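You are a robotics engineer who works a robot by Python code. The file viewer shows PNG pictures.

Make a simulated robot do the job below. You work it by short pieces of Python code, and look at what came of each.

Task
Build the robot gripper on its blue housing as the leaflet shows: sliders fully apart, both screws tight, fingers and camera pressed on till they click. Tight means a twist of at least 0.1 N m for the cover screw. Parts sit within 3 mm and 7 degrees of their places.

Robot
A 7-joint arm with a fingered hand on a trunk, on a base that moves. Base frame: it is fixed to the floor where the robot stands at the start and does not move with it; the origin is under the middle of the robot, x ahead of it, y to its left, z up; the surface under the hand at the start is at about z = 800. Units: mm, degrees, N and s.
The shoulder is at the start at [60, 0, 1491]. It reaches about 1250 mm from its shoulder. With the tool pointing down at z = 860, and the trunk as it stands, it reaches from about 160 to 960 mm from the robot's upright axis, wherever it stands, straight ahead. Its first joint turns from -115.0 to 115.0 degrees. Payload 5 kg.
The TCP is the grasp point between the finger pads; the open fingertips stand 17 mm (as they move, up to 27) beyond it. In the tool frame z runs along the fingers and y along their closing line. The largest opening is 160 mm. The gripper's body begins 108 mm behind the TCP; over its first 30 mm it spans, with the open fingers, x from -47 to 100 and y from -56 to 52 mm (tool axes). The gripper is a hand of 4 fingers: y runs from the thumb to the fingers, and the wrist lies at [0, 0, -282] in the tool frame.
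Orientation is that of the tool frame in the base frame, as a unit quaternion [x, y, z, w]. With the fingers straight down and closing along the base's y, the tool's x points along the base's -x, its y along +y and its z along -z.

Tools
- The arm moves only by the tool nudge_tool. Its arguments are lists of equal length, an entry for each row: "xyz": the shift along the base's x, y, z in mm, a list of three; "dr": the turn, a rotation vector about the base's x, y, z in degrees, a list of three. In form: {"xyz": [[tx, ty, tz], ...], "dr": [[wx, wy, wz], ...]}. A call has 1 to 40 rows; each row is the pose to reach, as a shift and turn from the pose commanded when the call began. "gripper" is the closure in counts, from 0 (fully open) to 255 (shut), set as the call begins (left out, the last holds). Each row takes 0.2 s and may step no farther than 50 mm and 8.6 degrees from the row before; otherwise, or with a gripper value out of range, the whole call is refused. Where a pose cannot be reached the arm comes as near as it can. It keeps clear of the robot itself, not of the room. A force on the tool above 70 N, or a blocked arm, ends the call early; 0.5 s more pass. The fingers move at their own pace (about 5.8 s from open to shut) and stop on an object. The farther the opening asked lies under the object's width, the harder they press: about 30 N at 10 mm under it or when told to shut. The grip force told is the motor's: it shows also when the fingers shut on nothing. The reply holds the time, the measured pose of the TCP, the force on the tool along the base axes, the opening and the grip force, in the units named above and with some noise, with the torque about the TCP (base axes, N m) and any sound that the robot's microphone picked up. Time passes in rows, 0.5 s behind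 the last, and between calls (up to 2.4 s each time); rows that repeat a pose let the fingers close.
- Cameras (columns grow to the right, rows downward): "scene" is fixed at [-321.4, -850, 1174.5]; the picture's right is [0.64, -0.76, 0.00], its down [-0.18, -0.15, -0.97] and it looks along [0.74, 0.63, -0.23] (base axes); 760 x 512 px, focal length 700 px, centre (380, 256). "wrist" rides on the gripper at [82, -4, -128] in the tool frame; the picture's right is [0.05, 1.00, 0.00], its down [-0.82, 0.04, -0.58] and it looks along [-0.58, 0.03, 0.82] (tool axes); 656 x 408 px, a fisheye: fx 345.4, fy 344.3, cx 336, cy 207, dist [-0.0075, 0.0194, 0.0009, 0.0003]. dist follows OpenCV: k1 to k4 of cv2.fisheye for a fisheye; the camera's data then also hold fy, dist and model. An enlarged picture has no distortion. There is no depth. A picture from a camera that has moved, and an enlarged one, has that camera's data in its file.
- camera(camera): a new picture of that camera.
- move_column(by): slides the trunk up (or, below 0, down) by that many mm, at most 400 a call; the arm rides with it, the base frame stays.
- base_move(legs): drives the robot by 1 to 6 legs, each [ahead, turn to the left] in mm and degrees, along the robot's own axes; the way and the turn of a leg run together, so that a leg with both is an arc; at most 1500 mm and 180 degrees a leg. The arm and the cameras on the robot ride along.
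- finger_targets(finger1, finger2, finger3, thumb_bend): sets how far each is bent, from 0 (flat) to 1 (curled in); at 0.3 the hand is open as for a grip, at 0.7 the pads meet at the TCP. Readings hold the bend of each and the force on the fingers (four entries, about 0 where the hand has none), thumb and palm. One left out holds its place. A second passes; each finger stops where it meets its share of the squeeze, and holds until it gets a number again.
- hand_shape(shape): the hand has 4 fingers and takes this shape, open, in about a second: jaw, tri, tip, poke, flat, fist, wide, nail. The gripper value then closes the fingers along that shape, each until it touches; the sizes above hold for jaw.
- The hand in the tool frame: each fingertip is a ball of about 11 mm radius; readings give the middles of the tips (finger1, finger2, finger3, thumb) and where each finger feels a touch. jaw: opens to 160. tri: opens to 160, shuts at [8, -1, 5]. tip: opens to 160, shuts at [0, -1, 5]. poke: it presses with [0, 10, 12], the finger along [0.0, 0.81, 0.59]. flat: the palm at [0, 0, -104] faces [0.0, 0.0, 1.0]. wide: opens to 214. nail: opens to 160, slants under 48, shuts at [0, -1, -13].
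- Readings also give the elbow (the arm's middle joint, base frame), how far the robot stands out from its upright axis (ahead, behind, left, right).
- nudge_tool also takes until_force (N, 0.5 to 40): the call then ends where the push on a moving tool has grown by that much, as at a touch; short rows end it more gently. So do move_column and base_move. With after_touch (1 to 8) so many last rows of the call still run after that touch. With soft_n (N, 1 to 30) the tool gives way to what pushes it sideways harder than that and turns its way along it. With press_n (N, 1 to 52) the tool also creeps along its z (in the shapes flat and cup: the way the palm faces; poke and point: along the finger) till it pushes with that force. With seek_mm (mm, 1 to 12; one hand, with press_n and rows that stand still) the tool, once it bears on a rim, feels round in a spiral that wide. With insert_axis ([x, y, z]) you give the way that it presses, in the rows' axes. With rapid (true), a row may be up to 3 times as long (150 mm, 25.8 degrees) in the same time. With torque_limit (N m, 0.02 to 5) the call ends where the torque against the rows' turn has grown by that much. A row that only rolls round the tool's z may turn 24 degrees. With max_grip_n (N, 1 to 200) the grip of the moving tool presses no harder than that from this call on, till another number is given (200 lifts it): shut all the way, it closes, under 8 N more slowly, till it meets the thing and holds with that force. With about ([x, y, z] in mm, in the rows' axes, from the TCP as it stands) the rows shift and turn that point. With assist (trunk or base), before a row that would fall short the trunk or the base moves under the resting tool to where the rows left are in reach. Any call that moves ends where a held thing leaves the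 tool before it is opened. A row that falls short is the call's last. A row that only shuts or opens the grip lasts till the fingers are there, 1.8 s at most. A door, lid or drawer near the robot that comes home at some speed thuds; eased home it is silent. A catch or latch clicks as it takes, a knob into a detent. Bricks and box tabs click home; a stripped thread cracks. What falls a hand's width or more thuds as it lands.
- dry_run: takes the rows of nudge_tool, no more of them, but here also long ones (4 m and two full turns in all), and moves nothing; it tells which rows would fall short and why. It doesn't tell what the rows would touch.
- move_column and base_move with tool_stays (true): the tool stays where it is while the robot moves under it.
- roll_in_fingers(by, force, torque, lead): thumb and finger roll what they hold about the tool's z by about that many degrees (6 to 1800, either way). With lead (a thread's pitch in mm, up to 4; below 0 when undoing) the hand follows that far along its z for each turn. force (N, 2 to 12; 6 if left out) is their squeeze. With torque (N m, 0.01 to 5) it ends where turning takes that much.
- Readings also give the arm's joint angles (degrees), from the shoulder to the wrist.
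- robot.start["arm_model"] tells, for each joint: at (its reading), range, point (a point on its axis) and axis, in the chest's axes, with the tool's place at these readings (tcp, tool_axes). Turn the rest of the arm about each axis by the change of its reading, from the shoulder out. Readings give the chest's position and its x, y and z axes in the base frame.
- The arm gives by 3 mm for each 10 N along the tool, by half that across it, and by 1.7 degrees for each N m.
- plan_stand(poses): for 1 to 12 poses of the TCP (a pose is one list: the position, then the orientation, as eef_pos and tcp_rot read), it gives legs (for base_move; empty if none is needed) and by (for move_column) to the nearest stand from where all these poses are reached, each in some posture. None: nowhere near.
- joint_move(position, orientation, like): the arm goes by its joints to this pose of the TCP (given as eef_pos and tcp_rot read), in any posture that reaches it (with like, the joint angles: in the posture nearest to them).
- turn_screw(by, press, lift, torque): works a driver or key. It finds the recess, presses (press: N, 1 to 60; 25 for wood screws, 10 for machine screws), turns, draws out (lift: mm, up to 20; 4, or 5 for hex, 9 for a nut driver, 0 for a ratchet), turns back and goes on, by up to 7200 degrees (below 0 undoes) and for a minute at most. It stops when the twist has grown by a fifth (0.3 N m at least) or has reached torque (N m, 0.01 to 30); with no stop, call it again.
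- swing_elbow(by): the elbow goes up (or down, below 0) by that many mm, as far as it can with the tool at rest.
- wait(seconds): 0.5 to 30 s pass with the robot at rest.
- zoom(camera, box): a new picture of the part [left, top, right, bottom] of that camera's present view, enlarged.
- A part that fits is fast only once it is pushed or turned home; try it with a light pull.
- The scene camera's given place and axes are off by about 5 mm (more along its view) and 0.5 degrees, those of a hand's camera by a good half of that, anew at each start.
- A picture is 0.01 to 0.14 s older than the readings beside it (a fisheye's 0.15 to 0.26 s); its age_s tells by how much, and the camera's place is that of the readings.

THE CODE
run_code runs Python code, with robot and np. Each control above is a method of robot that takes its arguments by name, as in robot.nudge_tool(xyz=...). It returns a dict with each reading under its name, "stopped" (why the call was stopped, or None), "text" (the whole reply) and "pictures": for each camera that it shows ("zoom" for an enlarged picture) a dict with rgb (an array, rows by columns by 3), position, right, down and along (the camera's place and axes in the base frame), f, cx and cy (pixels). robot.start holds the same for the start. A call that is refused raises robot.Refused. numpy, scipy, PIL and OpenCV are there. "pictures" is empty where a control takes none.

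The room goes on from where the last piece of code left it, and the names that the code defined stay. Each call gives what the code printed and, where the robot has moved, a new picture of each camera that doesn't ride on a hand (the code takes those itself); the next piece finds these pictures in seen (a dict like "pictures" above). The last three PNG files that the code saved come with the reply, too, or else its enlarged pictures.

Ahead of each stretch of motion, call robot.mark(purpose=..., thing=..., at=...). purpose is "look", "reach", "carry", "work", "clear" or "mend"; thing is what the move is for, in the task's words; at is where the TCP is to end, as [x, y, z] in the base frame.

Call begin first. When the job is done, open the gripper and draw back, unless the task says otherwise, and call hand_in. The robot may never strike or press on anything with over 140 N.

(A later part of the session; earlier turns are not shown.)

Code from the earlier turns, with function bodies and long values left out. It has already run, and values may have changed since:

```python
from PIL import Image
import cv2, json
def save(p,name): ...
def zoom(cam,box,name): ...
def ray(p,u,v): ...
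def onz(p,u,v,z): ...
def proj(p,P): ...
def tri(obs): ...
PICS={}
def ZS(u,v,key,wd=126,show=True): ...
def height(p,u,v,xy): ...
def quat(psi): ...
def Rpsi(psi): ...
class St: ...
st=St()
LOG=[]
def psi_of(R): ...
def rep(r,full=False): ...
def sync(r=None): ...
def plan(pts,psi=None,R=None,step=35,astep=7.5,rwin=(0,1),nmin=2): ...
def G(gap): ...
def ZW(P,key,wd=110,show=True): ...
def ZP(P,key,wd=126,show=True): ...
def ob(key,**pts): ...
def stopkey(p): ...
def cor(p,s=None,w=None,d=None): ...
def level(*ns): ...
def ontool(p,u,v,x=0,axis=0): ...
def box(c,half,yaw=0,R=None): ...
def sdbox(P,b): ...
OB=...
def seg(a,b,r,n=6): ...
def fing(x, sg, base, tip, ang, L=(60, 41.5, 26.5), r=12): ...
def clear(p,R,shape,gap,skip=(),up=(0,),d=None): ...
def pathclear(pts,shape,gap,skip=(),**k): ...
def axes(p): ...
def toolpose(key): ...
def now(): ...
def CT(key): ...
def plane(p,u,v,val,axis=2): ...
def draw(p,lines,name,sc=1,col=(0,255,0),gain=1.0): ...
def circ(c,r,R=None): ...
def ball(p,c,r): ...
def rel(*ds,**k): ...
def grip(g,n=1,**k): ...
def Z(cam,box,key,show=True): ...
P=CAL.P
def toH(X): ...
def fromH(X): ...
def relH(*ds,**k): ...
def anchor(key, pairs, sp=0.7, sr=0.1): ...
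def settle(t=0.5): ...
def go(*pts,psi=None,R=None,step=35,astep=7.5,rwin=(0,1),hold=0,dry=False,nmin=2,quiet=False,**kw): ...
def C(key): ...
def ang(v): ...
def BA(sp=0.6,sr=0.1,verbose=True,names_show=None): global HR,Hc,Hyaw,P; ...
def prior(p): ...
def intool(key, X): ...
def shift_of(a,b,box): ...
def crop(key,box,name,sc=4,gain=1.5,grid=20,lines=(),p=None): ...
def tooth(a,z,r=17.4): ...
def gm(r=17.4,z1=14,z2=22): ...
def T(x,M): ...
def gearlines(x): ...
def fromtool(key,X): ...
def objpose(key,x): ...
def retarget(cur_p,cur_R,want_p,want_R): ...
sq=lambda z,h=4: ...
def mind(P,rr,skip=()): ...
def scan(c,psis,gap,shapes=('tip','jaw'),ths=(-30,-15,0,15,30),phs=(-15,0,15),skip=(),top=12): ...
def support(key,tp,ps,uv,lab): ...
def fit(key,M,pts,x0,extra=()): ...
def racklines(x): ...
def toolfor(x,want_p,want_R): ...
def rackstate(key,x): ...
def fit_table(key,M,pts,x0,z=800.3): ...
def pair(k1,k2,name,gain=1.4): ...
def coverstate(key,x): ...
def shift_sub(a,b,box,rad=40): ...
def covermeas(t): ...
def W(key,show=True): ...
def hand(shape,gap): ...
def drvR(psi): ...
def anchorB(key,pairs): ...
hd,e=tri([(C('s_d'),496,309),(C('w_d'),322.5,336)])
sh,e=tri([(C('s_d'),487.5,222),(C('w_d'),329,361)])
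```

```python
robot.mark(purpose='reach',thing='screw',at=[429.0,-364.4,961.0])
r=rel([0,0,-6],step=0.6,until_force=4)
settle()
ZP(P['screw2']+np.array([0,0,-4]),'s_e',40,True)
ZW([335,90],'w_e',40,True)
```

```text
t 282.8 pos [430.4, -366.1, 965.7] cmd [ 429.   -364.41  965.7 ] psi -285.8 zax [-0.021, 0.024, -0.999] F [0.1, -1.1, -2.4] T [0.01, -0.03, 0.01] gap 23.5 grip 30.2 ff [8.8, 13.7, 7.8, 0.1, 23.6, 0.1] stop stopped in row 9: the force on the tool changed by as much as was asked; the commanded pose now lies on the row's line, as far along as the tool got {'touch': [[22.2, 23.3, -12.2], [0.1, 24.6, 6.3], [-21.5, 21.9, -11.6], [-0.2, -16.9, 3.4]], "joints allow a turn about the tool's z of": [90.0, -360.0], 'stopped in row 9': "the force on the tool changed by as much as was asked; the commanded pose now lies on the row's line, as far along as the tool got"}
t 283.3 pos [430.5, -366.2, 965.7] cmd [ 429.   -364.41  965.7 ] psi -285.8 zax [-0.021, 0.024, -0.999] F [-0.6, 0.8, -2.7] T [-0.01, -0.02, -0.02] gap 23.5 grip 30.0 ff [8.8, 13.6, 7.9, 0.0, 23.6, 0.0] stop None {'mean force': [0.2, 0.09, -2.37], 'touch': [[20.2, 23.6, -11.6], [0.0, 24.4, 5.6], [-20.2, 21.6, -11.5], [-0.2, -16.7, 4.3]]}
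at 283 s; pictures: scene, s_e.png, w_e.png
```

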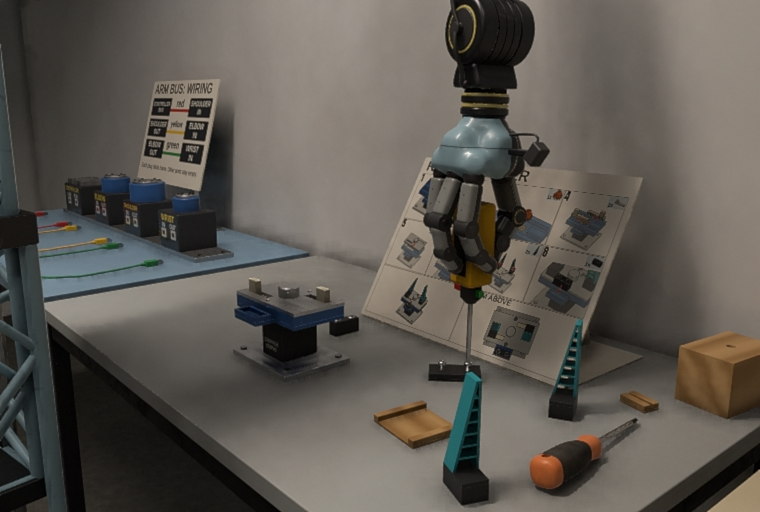

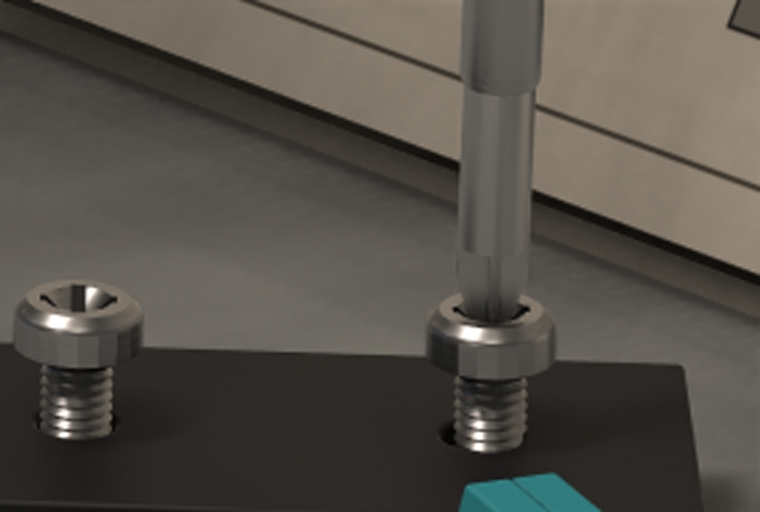

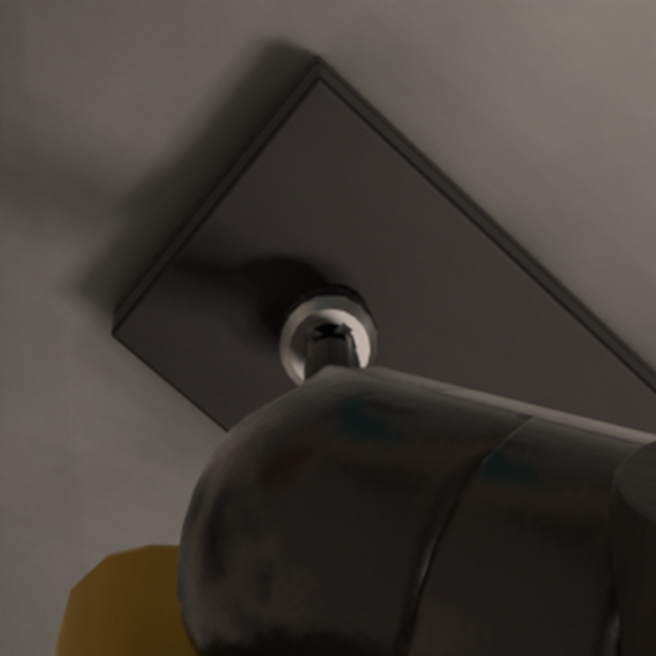

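```python
print(set(k for l in LOG for k in l))
print([(l['time'],l.get('sound'),l.get('sounds'),l.get('heard')) for l in LOG if any('sound' in k or 'heard' in k for k in l)])
ZP(P['screw2']+np.array([0,0,-4]),'s_f0',40,False)
settle()
ZP(P['screw2']+np.array([0,0,-4]),'s_f',40,False)
ims=[np.clip(255*(PICS[k]['rgb'][40:400,410:590]/255.)**(1/1.0)*1.5,0,255).astype(np.uint8) for k in ['s_c','s_d','s_e','s_f0','s_f']]
Image.fromarray(cv2.resize(np.hstack(ims),None,fx=2,fy=2,interpolation=cv2.INTER_CUBIC)).save('c1.png')
```

```text
{'elbow', 'mean force', 'shape', 'stopped in row 8', 'stopped in row 5', 'finger_gap', 'stopped', 'bend', 'wrist_force', 'robot x, y, heading', 'stands out', 'chest axes', 'grasp_force', 'text', 'eef_pos', 'time', 'joint angles', 'trunk travel left (down, up)', 'stopped in row 11', 'fingertips', 'chest position', 'stopped in row 9', 'finger forces', 'torque', 'stopped in row 15', "joints allow a turn about the tool's z of", 'turned', 'tcp_rot', 'touch'}
[]
t 283.9 pos [430.5, -366.1, 965.7] cmd [ 429.   -364.41  965.7 ] psi -285.8 zax [-0.021, 0.024, -0.999] F [0.7, -0.2, -1.8] T [-0.02, 0.01, -0.02] gap 23.5 grip 30.4 ff [8.7, 13.6, 7.8, 0.0, 23.6, 0.1] stop None {'mean force': [-0.18, 0.02, -2.71], 'touch': [[21.2, 23.2, -11.5], [0.5, 24.4, 5.7], [-20.9, 21.9, -12.6], [-0.2, -16.4, 3.6]]}
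at 284 s; pictures: scene, c1.png
```

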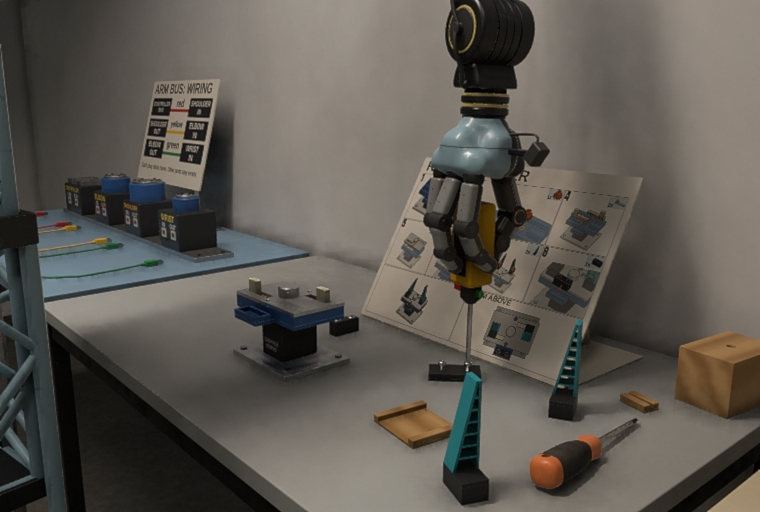

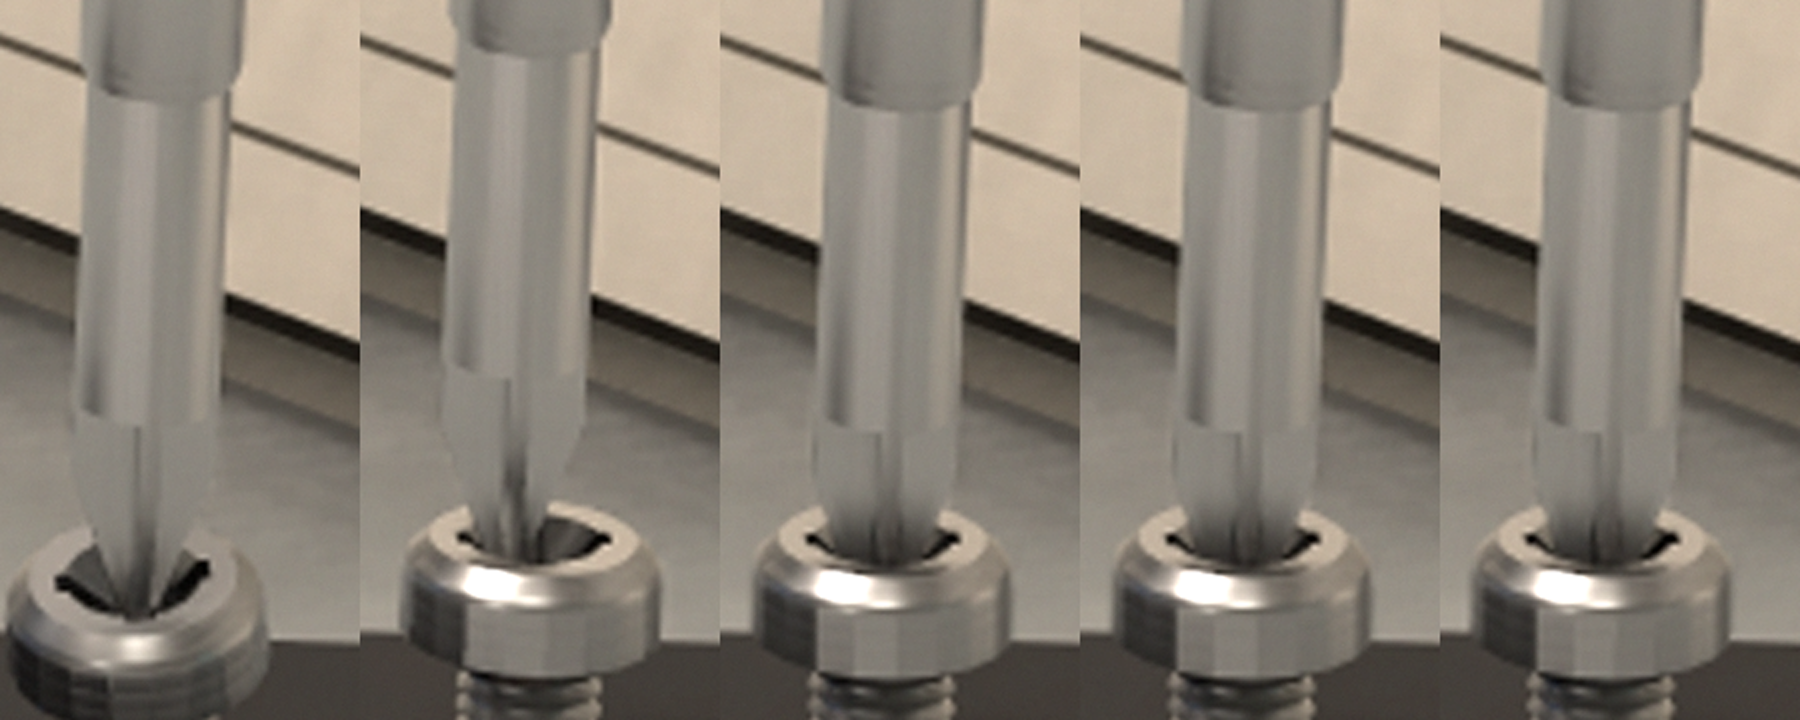

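```python
robot.mark(purpose='carry',thing='screw',at=[429.0,-364.4,984.0])
r=rel([0,0,2],[0,0,18],step=2.0)
settle()
ZP(P['screw2']+np.array([0,0,8]),'s_g',50,True)
ZW([335,90],'w_g',40,True)
```

```text
t 286.4 pos [430.1, -365.3, 982.1] cmd [ 429.   -364.41  983.7 ] psi -285.8 zax [-0.021, 0.024, -0.999] F [-0.1, -0.1, -3.7] T [-0.04, -0.02, 0.02] gap 23.5 grip 29.7 ff [8.9, 13.7, 7.8, 0.0, 23.4, 0.0] stop None {'touch': [[20.4, 22.9, -11.7], [-0.2, 24.7, 5.5], [-21.1, 21.9, -12.5], [-0.7, -17.0, 2.6]], "joints allow a turn about the tool's z of": [90.0, -360.0]}
t 286.9 pos [430.0, -365.2, 982.0] cmd [ 429.   -364.41  983.7 ] psi -285.8 zax [-0.021, 0.024, -0.999] F [0.2, -0.3, -3.4] T [0.0, -0.02, 0.02] gap 23.5 grip 30.2 ff [8.9, 13.7, 7.8, 0.0, 23.4, 0.1] stop None {'mean force': [-0.1, 0.36, -3.41], 'touch': [[21.3, 23.0, -12.0], [0.3, 24.9, 6.1], [-20.9, 21.9, -12.2], [0.0, -17.5, 2.5]]}
at 287 s; pictures: scene, s_g.png, w_g.png
```

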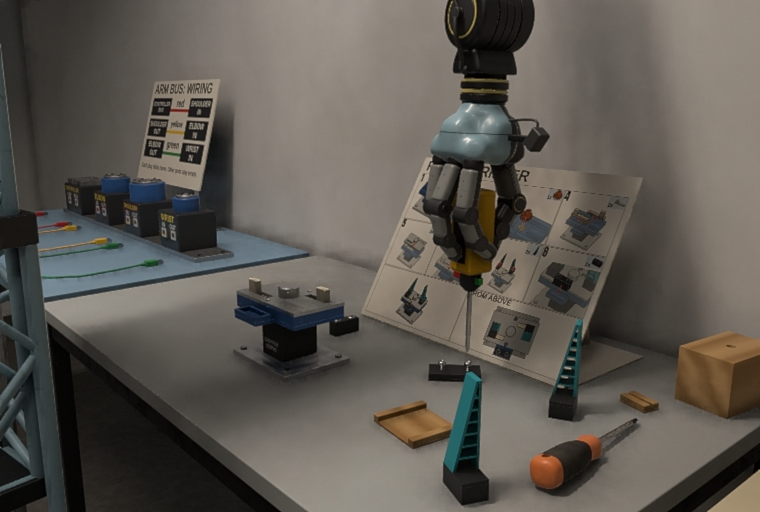

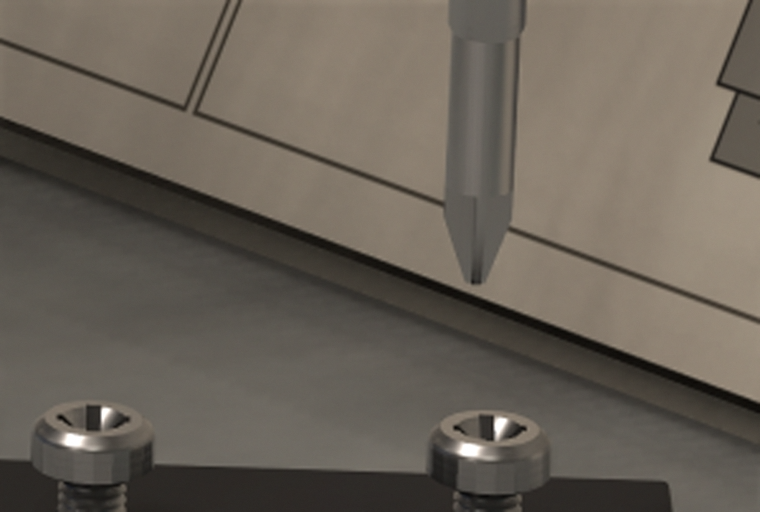

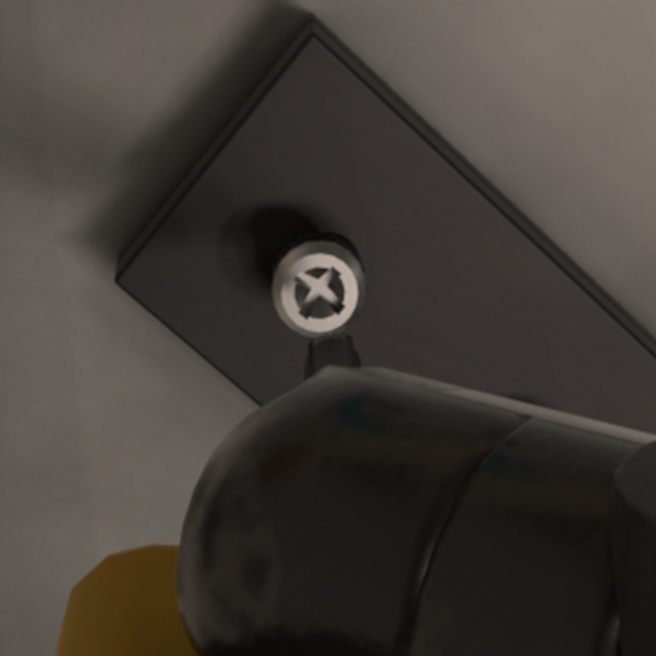

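```python
hd,e=tri([(C('s_g'),489,427),(C('w_g'),319.5,292)]); print('head',hd,e)
sh,e=tri([(C('s_g'),480,189),(C('w_g'),330,357)]); print('sh',sh,e, intool('w_g',sh))
n=np.array(C('s_g')['along']); n[2]=0; n/=np.linalg.norm(n)
def onvert(k,u,v,X):
    o,d=ray(C(k),u,v); n=np.array(X)-o; n[2]=0; n/=np.linalg.norm(n); return o+d*((np.array(X)-o)@n)/(d@n)
tp=onvert('s_g',475,283,sh); print('tip',tp,sh-tp)
print('sleeve',onvert('s_g',487,30,sh))
print('s_e shoulder',onvert('s_e',493,244,hd), 'head', onvert('s_e',491,311,hd))
crop('s_g',[400,0,580,512],'c1.png',2,1.6,lines=[[tp,tp+[0,0,30]]])
print([k for k in PICS][:40])
```

```text
head [ 424.95 -363.85  823.05] [0.22, 0.22]
sh [ 424.22 -363.02  845.18] [0.58, 0.58] [  1.72   1.3  137.33]
tip [ 423.81 -362.39  836.57] [ 0.4  -0.62  8.61]
sleeve [ 424.01 -362.7   860.09]
s_e shoulder [ 424.66 -363.4   828.8 ] head [ 424.67 -363.41  822.82]
['s_house', 's_washer', 's_gear', 's_hand', 'w0', 'w0_rack2', 'wA', 'wA_house', 'wA_rack2', 'sA_hand', 'wA_cam', 'wA_tips', 'sA_tips', 'wB', 'wB_house', 'wB_screws', 'wB_washer', 'wB_driver', 'wB_finger', 'sB_hand', 'wB_gear', 'wB_screws2', 'S', 's_screws', 's_f2', 's_block', 's_drivertop', 's_driverbar', 'wC', 'wC_washer', 'wC_rack1', 'wC_house', 'wC_screws', 'wC_driver', 'wC_f2', 'wD_washer', 'sD_washer', 'wE_washer', 'sE_washer', 'wF_washer']
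at 287 s; pictures: c1.png
```

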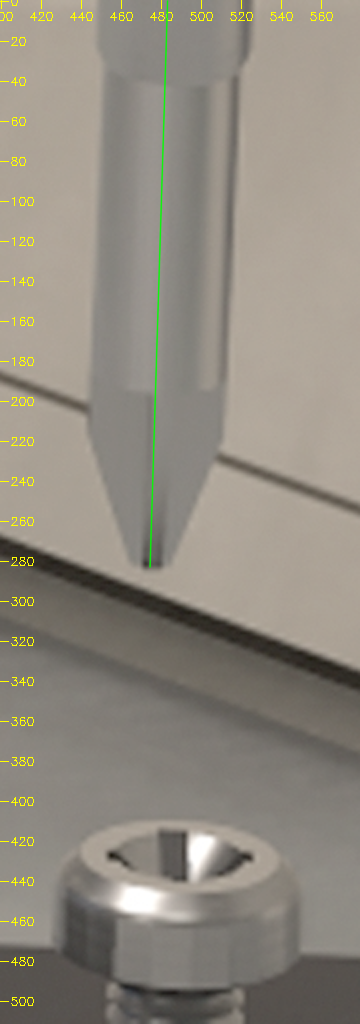

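```python
crop('w_g',[260,230,390,380],'c1.png',6,1.3)
import os
print([k for k in PICS if 'leaf' in k or 'lf' in k or 'step' in k]); print(sorted(os.listdir('.'))[:400])
```

```text
['wI_leaf']
['.link', '.mark', '.new', '.shown', 'a.png', 'b.png', 'c.png', 'c1.png', 'c2.png', 'now.json', 'pics', 'printed.txt', 's1.png', 's10.png', 's12.png', 's15.png', 's15_cover.png', 's17.png', 's19.png', 's2.png', 's20.png', 's27.png', 's28.png', 's29.png', 's3.png', 's30.png', 's31.png', 's31_tip.png', 's32.png', 's34.png', 's4.png', 's5.png', 's9.png', 'sA_hand.png', 'sA_tips.png', 'sB_hand.png', 'sD_washer.png', 'sE_washer.png', 'sI_washer.png', 'sJ.png', 'sK.png', 'sK2.png', 'sL.png', 'sM.png', 'sM_cover.png', 'sN.png', 'sP.png', 'sR.png', 'sT_hand.png', 'sT_wrist.png', 'sU.png', 'sZ.png', 's_a.png', 's_b.png', 's_block.png', 's_c.png', 's_d.png', 's_driverbar.png', 's_drivertop.png', 's_e.png', 's_f2.png', 's_g.png', 's_gear.png', 's_hand.png', 's_house.png', 's_screws.png', 's_washer.png', 'w0_rack2.png', 'w10_house.png', 'w15_end.png', 'w15_house.png', 'w16.png', 'w16_cover.png', 'w17_knob.png', 'w18_knob.png', 'w19_cover.png', 'w1_house.png', 'w20_cover.png', 'w21_cover.png', 'w23_c.png', 'w27_cover.png', 'w28.png', 'w28_driver.png', 'w29.png', 'w30.png', 'w31.png', 'w32_tray.png', 'w34_tip.png', 'w34_top.png', 'w3_house.png', 'w4.png', 'w4_driver.png', 'w5.png', 'wA.png', 'wA_cam.png', 'wA_house.png', 'wA_rack2.png', 'wA_tips.png', 'wB.png', 'wB_driver.png', 'wB_finger.png', 'wB_house.png', 'wB_screws.png', 'wB_washer.png', 'wC.png', 'wC_driver.png', 'wC_f2.png', 'wC_house.png', 'wC_rack1.png', 'wC_screws.png', 'wC_washer.png', 'wD_washer.png', 'wE_washer.png', 'wF_washer.png', 'wI.png', 'wI_cover.png', 'wI_gear.png', 'wI_house.png', 'wI_leaf.png', 'wI_screws.png', 'wJ_house.png',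 'wJ_washer.png', 'wK2_washer.png', 'wK_washer.png', 'wL.png', 'wL_washer.png', 'wM.png', 'wM_gear.png', 'wM_gear2.png', 'wN_gear.png', 'wO2_gear.png', 'wO_gear.png', 'wP_gear.png', 'wQ_gear.png', 'wR_gear.png', 'wR_house.png', 'wS_gear.png', 'wS_house.png', 'wT_gear.png', 'wT_house.png', 'wU.png', 'wV.png', 'wV_rack.png', 'wZ_house.png', 'w_a.png', 'w_b.png', 'w_d.png', 'w_e.png', 'w_g.png']
at 287 s; pictures: c1.png
```

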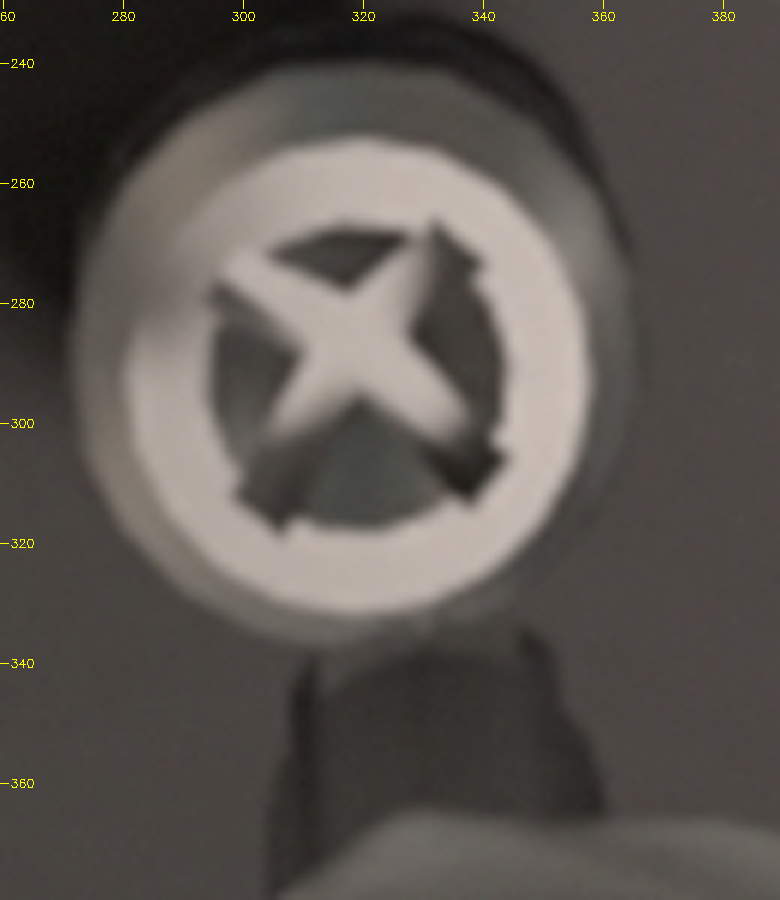

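View /tmp/none.png

```text
The path /tmp/none.png does not exist. Please provide a valid path.
```

```python
print(os.getcwd())
def sv(k,name,g=1.4): Image.fromarray(np.clip(255*(PICS[k]['rgb']/255.)**(1/g),0,255).astype(np.uint8)).save(name)
sv('wI_leaf','a.png'); sv('s_driverbar','b.png')
ZS(440,270,'s_step6',90,False); sv('s_step6','c.png')
```

```text
/workdir/runs/start0
at 287 s; pictures: a.png, b.png, c.png
```

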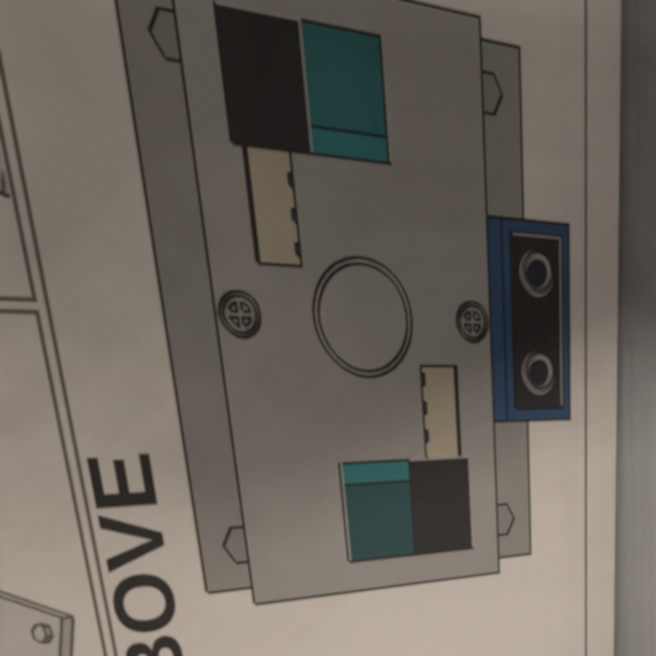

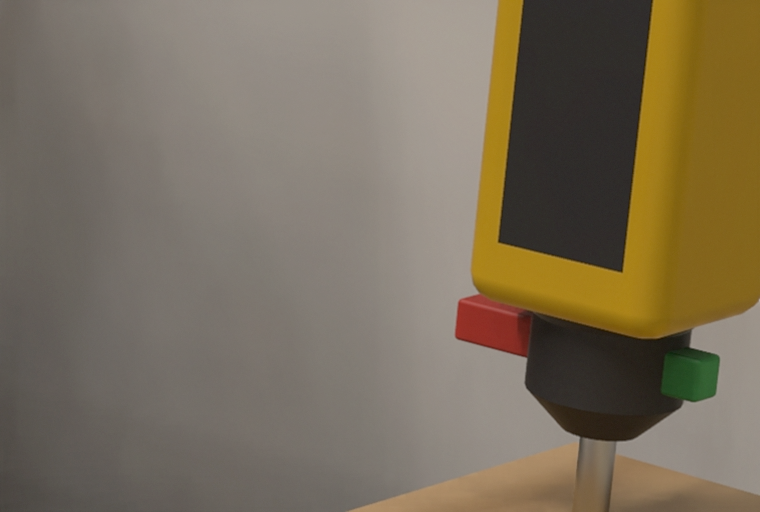

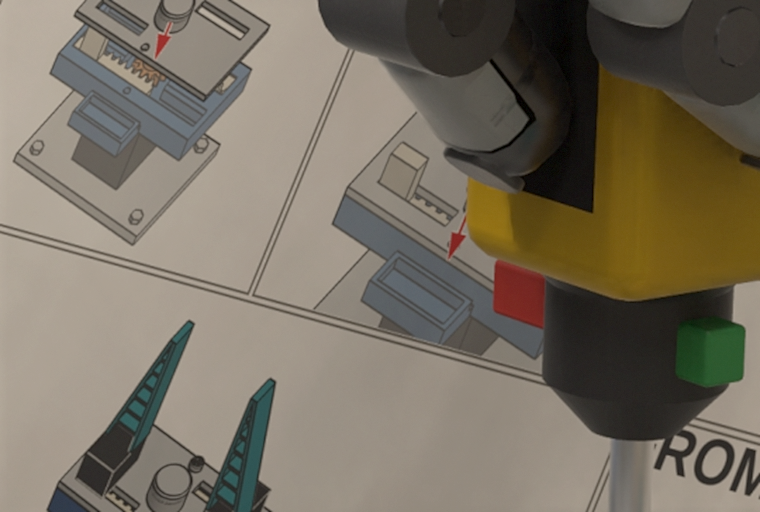

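```python
robot.mark(purpose='mend',thing='screw',at=[429.8,-365.3,964.0])
r=rel([0.8,-0.9,-10],[0.8,-0.9,-22],step=2.5,until_force=2.5)
tw=[0,0,0,3,6,9,6,3,0,-3,-6,-9,-6,-3,0,0,0]
r=robot.nudge_tool(xyz=[[0,0,0]]*len(tw),dr=[[0,0,float(a)] for a in tw],press_n=7,about=[-4.8,2.2,-146],insert_axis=[0,0,-1]); rep(r)
settle()
ZP(P['screw2']+np.array([0,0,-4]),'s_h',40,True)
ZW([335,90],'w_h',40,True)
```

```text
t 289.5 pos [429.5, -367.5, 965.7] cmd [ 429.8  -365.31  965.7 ] psi -285.8 zax [-0.021, 0.024, -0.999] F [0.1, -0.3, -2.6] T [-0.03, 0.0, -0.01] gap 23.5 grip 29.7 ff [8.7, 13.6, 7.8, 0.0, 23.3, 0.1] stop stopped in row 11: the force on the tool changed by as much as was asked; the commanded pose now lies on the row's line, as far along as the tool got {'touch': [[21.5, 23.2, -12.6], [0.1, 25.2, 5.8], [-21.5, 22.3, -12.2], [0.0, -17.2, 2.6]], "joints allow a turn about the tool's z of": [90.0, -360.0], 'stopped in row 11': "the force on the tool changed by as much as was asked; the commanded pose now lies on the row's line, as far along as the tool got"}
t 293.1 pos [429.4, -367.6, 965.3] cmd [ 429.8  -365.31  965.7 ] psi -285.9 zax [-0.025, 0.026, -0.999] F [0.0, 0.3, 3.7] T [0.0, 0.05, 0.08] gap 23.6 grip 30.0 ff [9.1, 14.0, 7.6, 0.0, 24.2, 0.0] stop None {'mean force': [-0.17, -0.17, 3.27], 'touch': [[20.6, 22.5, -12.0], [0.1, 24.8, 6.5], [-20.4, 21.7, -12.2], [-1.3, -16.6, 3.3]], "joints allow a turn about the tool's z of": [90.0, -360.0]}
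t 293.9 pos [429.3, -367.6, 965.3] cmd [ 429.8  -365.31  965.7 ] psi -285.9 zax [-0.025, 0.026, -0.999] F [0.1, -0.3, 3.6] T [0.03, 0.0, 0.07] gap 23.6 grip 30.1 ff [9.1, 13.9, 7.6, 0.1, 24.2, 0.0] stop None {'mean force': [-0.07, -0.26, 3.24], 'touch': [[20.7, 22.9, -11.8], [0.2, 25.1, 6.3], [-20.8, 21.2, -12.0], [0.1, -16.8, 2.9]]}
at 296 s; pictures: scene, s_h.png, w_h.png
```

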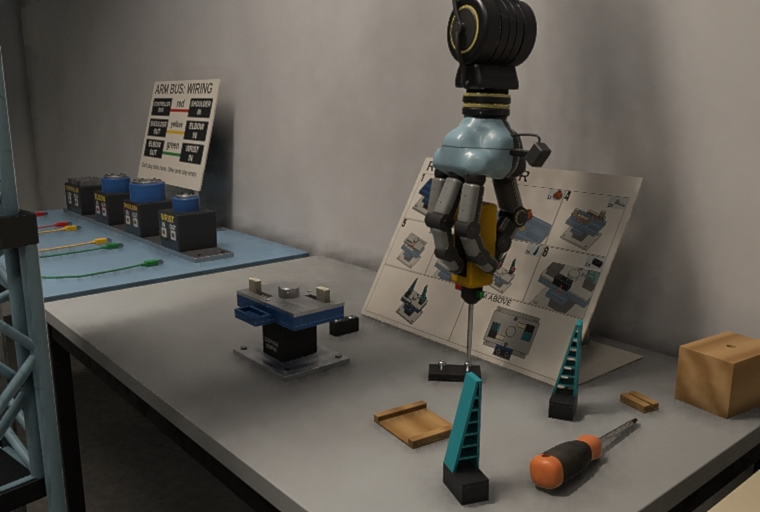

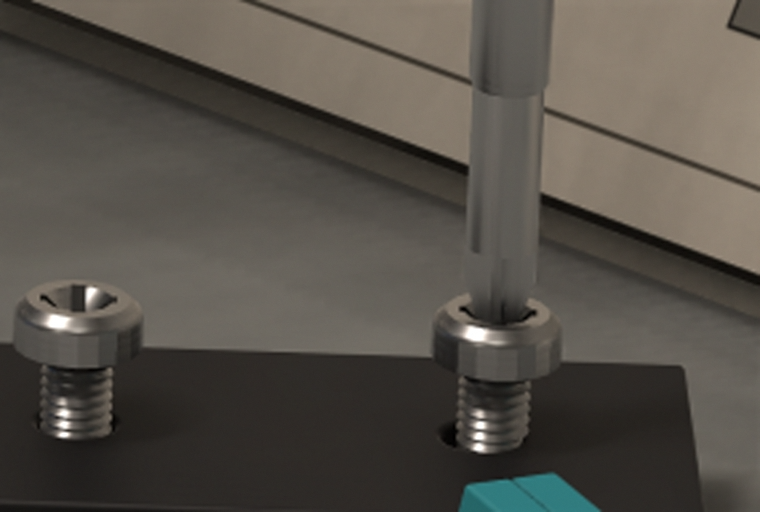

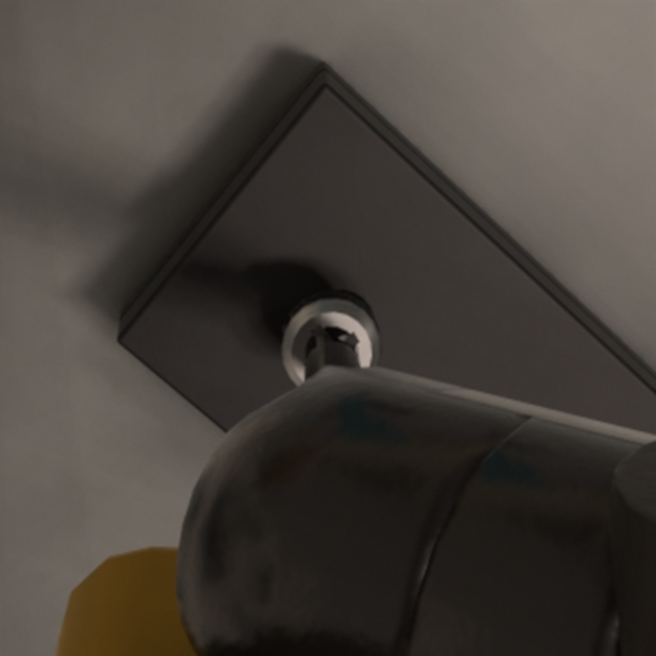

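```python
st.p[2]=963.4
robot.mark(purpose='carry',thing='screw',at=[429.0,-364.3,972.0])
r=rel([-0.8,1.0,1.5],[-0.8,1.0,9],step=0.8)
settle()
ZP(P['screw2']+np.array([0,0,-4]),'s_i',40,True)
```

```text
t 299.6 pos [430.8, -365.0, 971.3] cmd [ 429.   -364.31  972.4 ] psi -285.9 zax [-0.025, 0.026, -0.999] F [0.3, 0.0, -2.6] T [0.0, -0.02, -0.03] gap 23.6 grip 29.8 ff [8.8, 13.6, 7.8, 0.1, 23.4, 0.0] stop None {'touch': [[20.8, 22.9, -11.6], [0.1, 25.0, 5.8], [-20.8, 21.7, -11.4], [-0.7, -16.2, 2.3]], "joints allow a turn about the tool's z of": [90.0, -360.0]}
t 300.1 pos [429.2, -366.5, 973.2] cmd [ 429.   -364.31  972.4 ] psi -285.9 zax [-0.025, 0.026, -0.999] F [0.5, -0.2, -3.1] T [-0.01, -0.05, -0.02] gap 23.6 grip 30.0 ff [8.7, 13.7, 7.9, 0.0, 23.5, 0.1] stop None {'mean force': [-0.19, 0.11, -3.04], 'touch': [[20.9, 23.3, -11.6], [0.1, 25.0, 6.2], [-20.7, 22.4, -11.8], [-0.1, -17.0, 3.1]]}
at 300 s; pictures: scene, s_i.png
```

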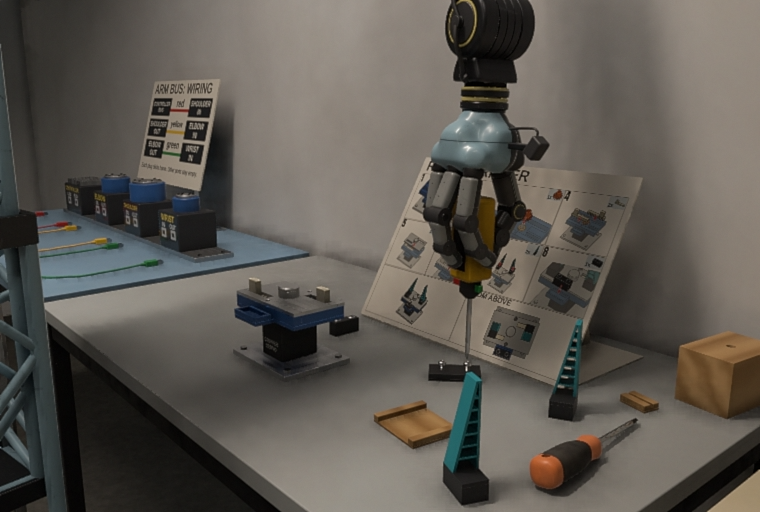

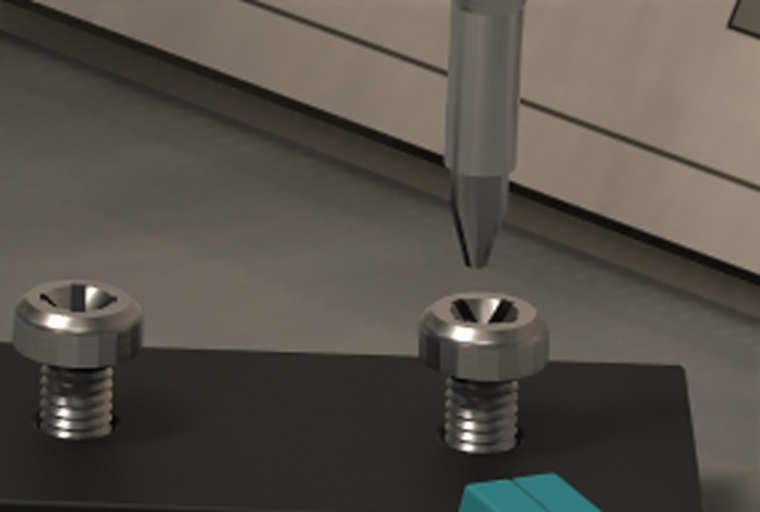

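```python
pts=[[426,-368,1020],[428,-445,1082],[475,-565,1088],[550,-635,1062],[580.2,-649.5,1030]]
pathclear([st.p]+[np.array(p,float) for p in pts],'drv',24,R=st.R)
```

```text
at 300 s; pictures: none, as the robot has not moved
```

```python
print(pathclear([np.array(p,float) for p in pts],'drv',24,R=st.R)); print(list(OB))
go(*pts,dry=True)
```

```text
[('driver', -48), ('bar', -6), ('block', 11), ('wall', 22)]
['leaflet', 'block', 'driver', 'bar', 'f2base', 'f2', 'f2low', 'f1', 'sdriver', 'sdshaft', 'wall', 'housing', 'cover', 'prop', 'post2', 'stand', 'post1']
17 every row is in reach
fingertips at the last pose, as now bent (base frame): [[571.0, -680.0, 1026.0], [549.0, -642.0, 1024.0], [588.0, -622.0, 1028.0], [606.0, -658.0, 1025.0]]
at 300 s; pictures: scene
```

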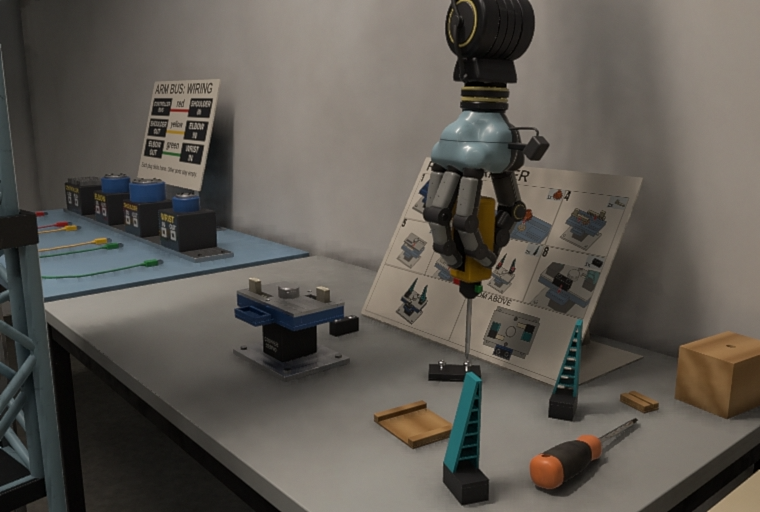

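```python
print(pathclear([np.array(p,float) for p in pts],'drv',24,skip=('driver','bar'),R=st.R))
robot.mark(purpose='carry',thing='electric driver',at=[580.2,-649.5,953.0])
go(*pts)
settle()
ZP(P['bhole']+np.array([0,0,8]),'s_j',50,True)
ZW([335,90],'w_j',40,True)
```

```text
[('block', 11), ('wall', 22), ('f2', 26), ('leaflet', 58)]
t 304.0 pos [581.7, -652.9, 1028.7] cmd [ 580.2 -649.5 1030. ] psi -285.9 zax [-0.026, 0.028, -0.999] F [-0.2, 0.2, -3.3] T [-0.01, 0.01, 0.01] gap 23.5 grip 30.4 ff [8.4, 13.6, 7.7, 0.0, 23.3, 0.1] stop None {'touch': [[20.6, 22.5, -12.0], [0.2, 24.6, 5.8], [-21.1, 21.8, -12.2], [-0.3, -16.9, 2.7]], "joints allow a turn about the tool's z of": [60.0, -340.0]}
t 304.5 pos [581.8, -653.2, 1028.5] cmd [ 580.2 -649.5 1030. ] psi -285.9 zax [-0.023, 0.028, -0.999] F [0.3, -0.8, -2.4] T [0.03, -0.03, 0.01] gap 23.5 grip 30.3 ff [8.5, 13.7, 7.7, 0.0, 23.3, 0.0] stop None {'mean force': [-0.04, -0.38, -3.36], 'touch': [[21.2, 23.3, -11.7], [0.2, 25.5, 5.8], [-21.3, 21.7, -12.0], [0.6, -16.9, 4.1]]}
at 305 s; pictures: scene, s_j.png, w_j.png
```

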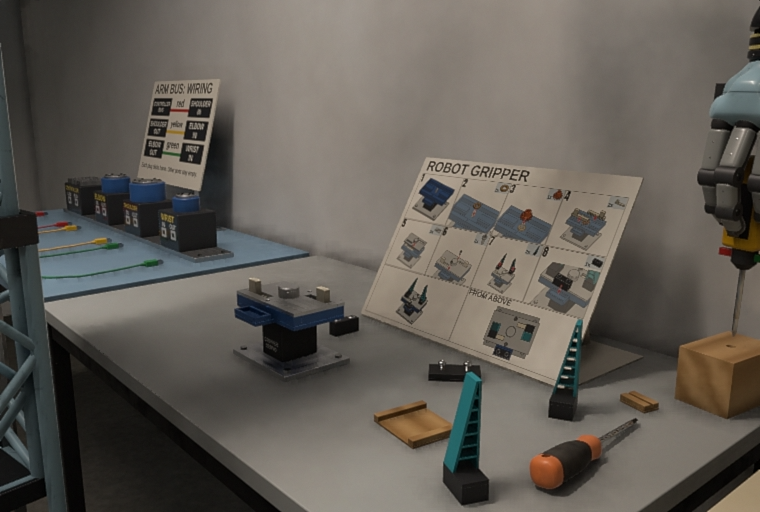

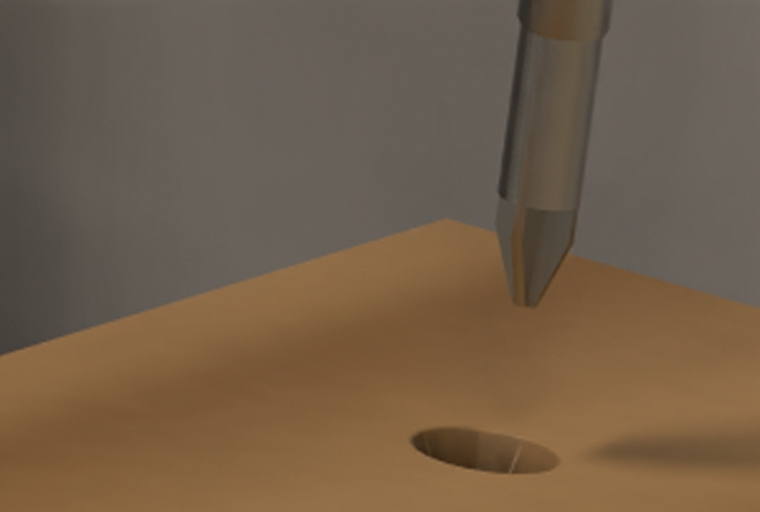

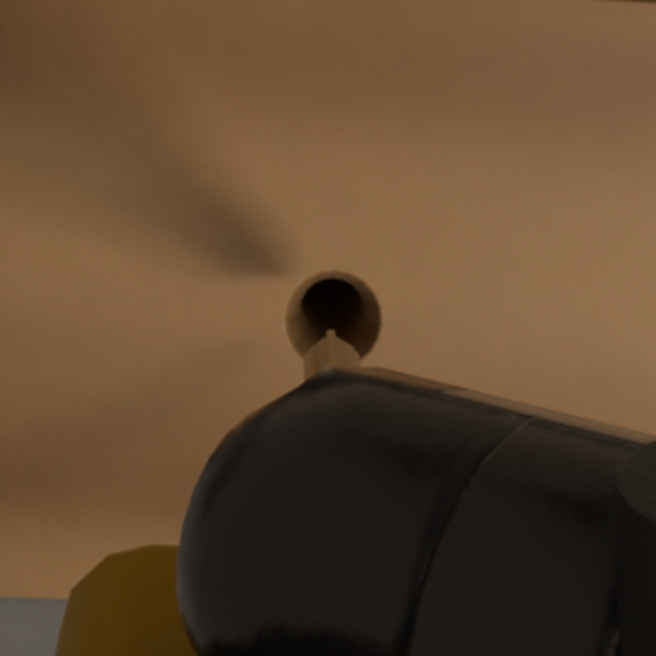

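```python
ho,e=tri([(C('s_j'),485,450),(C('w_j'),333.5,318)]); print('hole',ho,e)
sh,e=tri([(C('s_j'),537,202),(C('w_j'),331,357)]); print('sh',sh,e, intool('w_j',sh)); print(sh-ho)
ZW([350,332],'w_jt',100,True)
ZS(463,258,'s_step6',70,False); sv('s_step6','a.png')
ZP(sh+np.array([0,0,40]),'s_j2',130,False)
crop('s_j2',[380,0,760,512],'c1.png',2,1.4,lines=[[sh,sh+[0,0,110]]])
```

```text
hole [ 575.85 -647.73  871.07] [0.23, 0.23]
sh [ 576.07 -649.77  892.41] [0.22, 0.22] [  2.19   1.13 136.61]
[ 0.22 -2.05 21.33]
at 305 s; pictures: w_jt.png, a.png, c1.png
```

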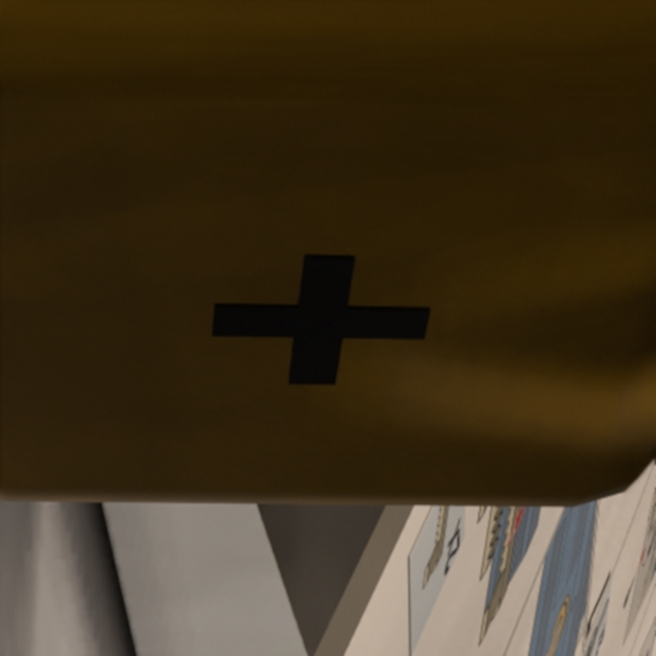

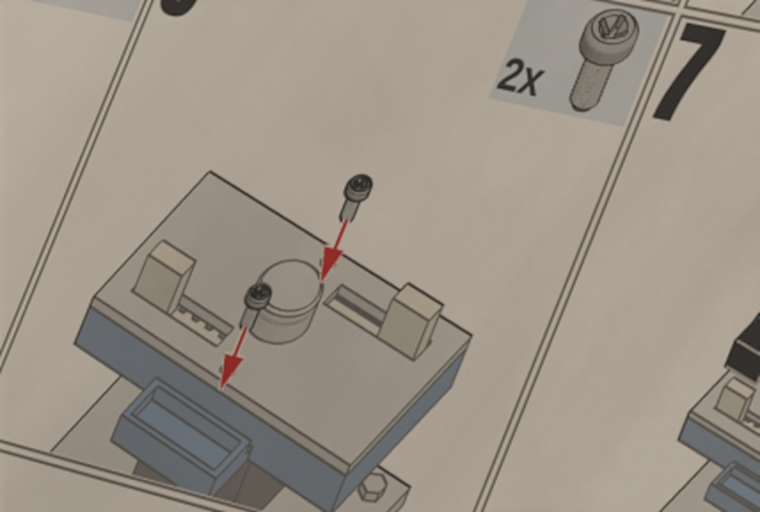

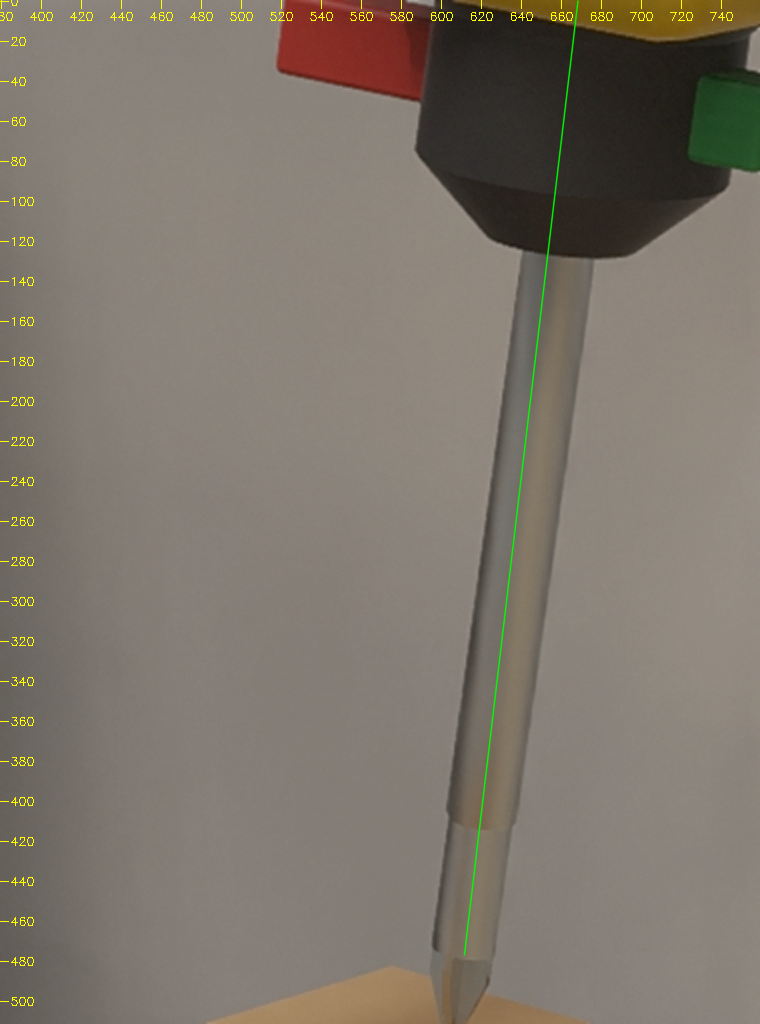

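```python
r=rel([-0.2,2.1,-9],[-0.3,2.3,-25],[-0.6,2.8,-82],step=5,until_force=4.5)
settle()
ZP(P['bhole']+np.array([0,0,50]),'s_k',150,True)
```

```text
t 309.0 pos [580.4, -649.4, 952.1] cmd [ 579.62 -646.73  952.07] psi -285.9 zax [-0.021, 0.024, -0.999] F [0.2, 1.0, 0.0] T [-0.06, -0.03, -0.01] gap 23.5 grip 30.2 ff [8.7, 13.5, 8.1, 0.0, 23.7, 0.1] stop stopped in row 20: the force on the tool changed by as much as was asked; the commanded pose now lies on the row's line, as far along as the tool got {'touch': [[20.5, 22.9, -12.1], [0.2, 24.7, 5.9], [-20.6, 22.8, -11.7], [-0.1, -17.2, 2.6]], "joints allow a turn about the tool's z of": [50.0, -340.0], 'stopped in row 20': "the force on the tool changed by as much as was asked; the commanded pose now lies on the row's line, as far along as the tool got"}
t 309.5 pos [580.2, -649.2, 952.1] cmd [ 579.62 -646.73  952.07] psi -285.9 zax [-0.021, 0.024, -0.999] F [0.4, -0.5, -1.9] T [-0.1, -0.08, 0.01] gap 23.6 grip 30.1 ff [8.6, 13.3, 8.1, 0.0, 24.1, 0.0] stop None {'mean force': [0.63, -0.4, -1.62], 'touch': [[21.4, 22.6, -12.0], [0.6, 25.3, 6.0], [-20.8, 22.7, -11.8], [0.5, -17.2, 3.3]]}
at 310 s; pictures: scene, s_k.png
```

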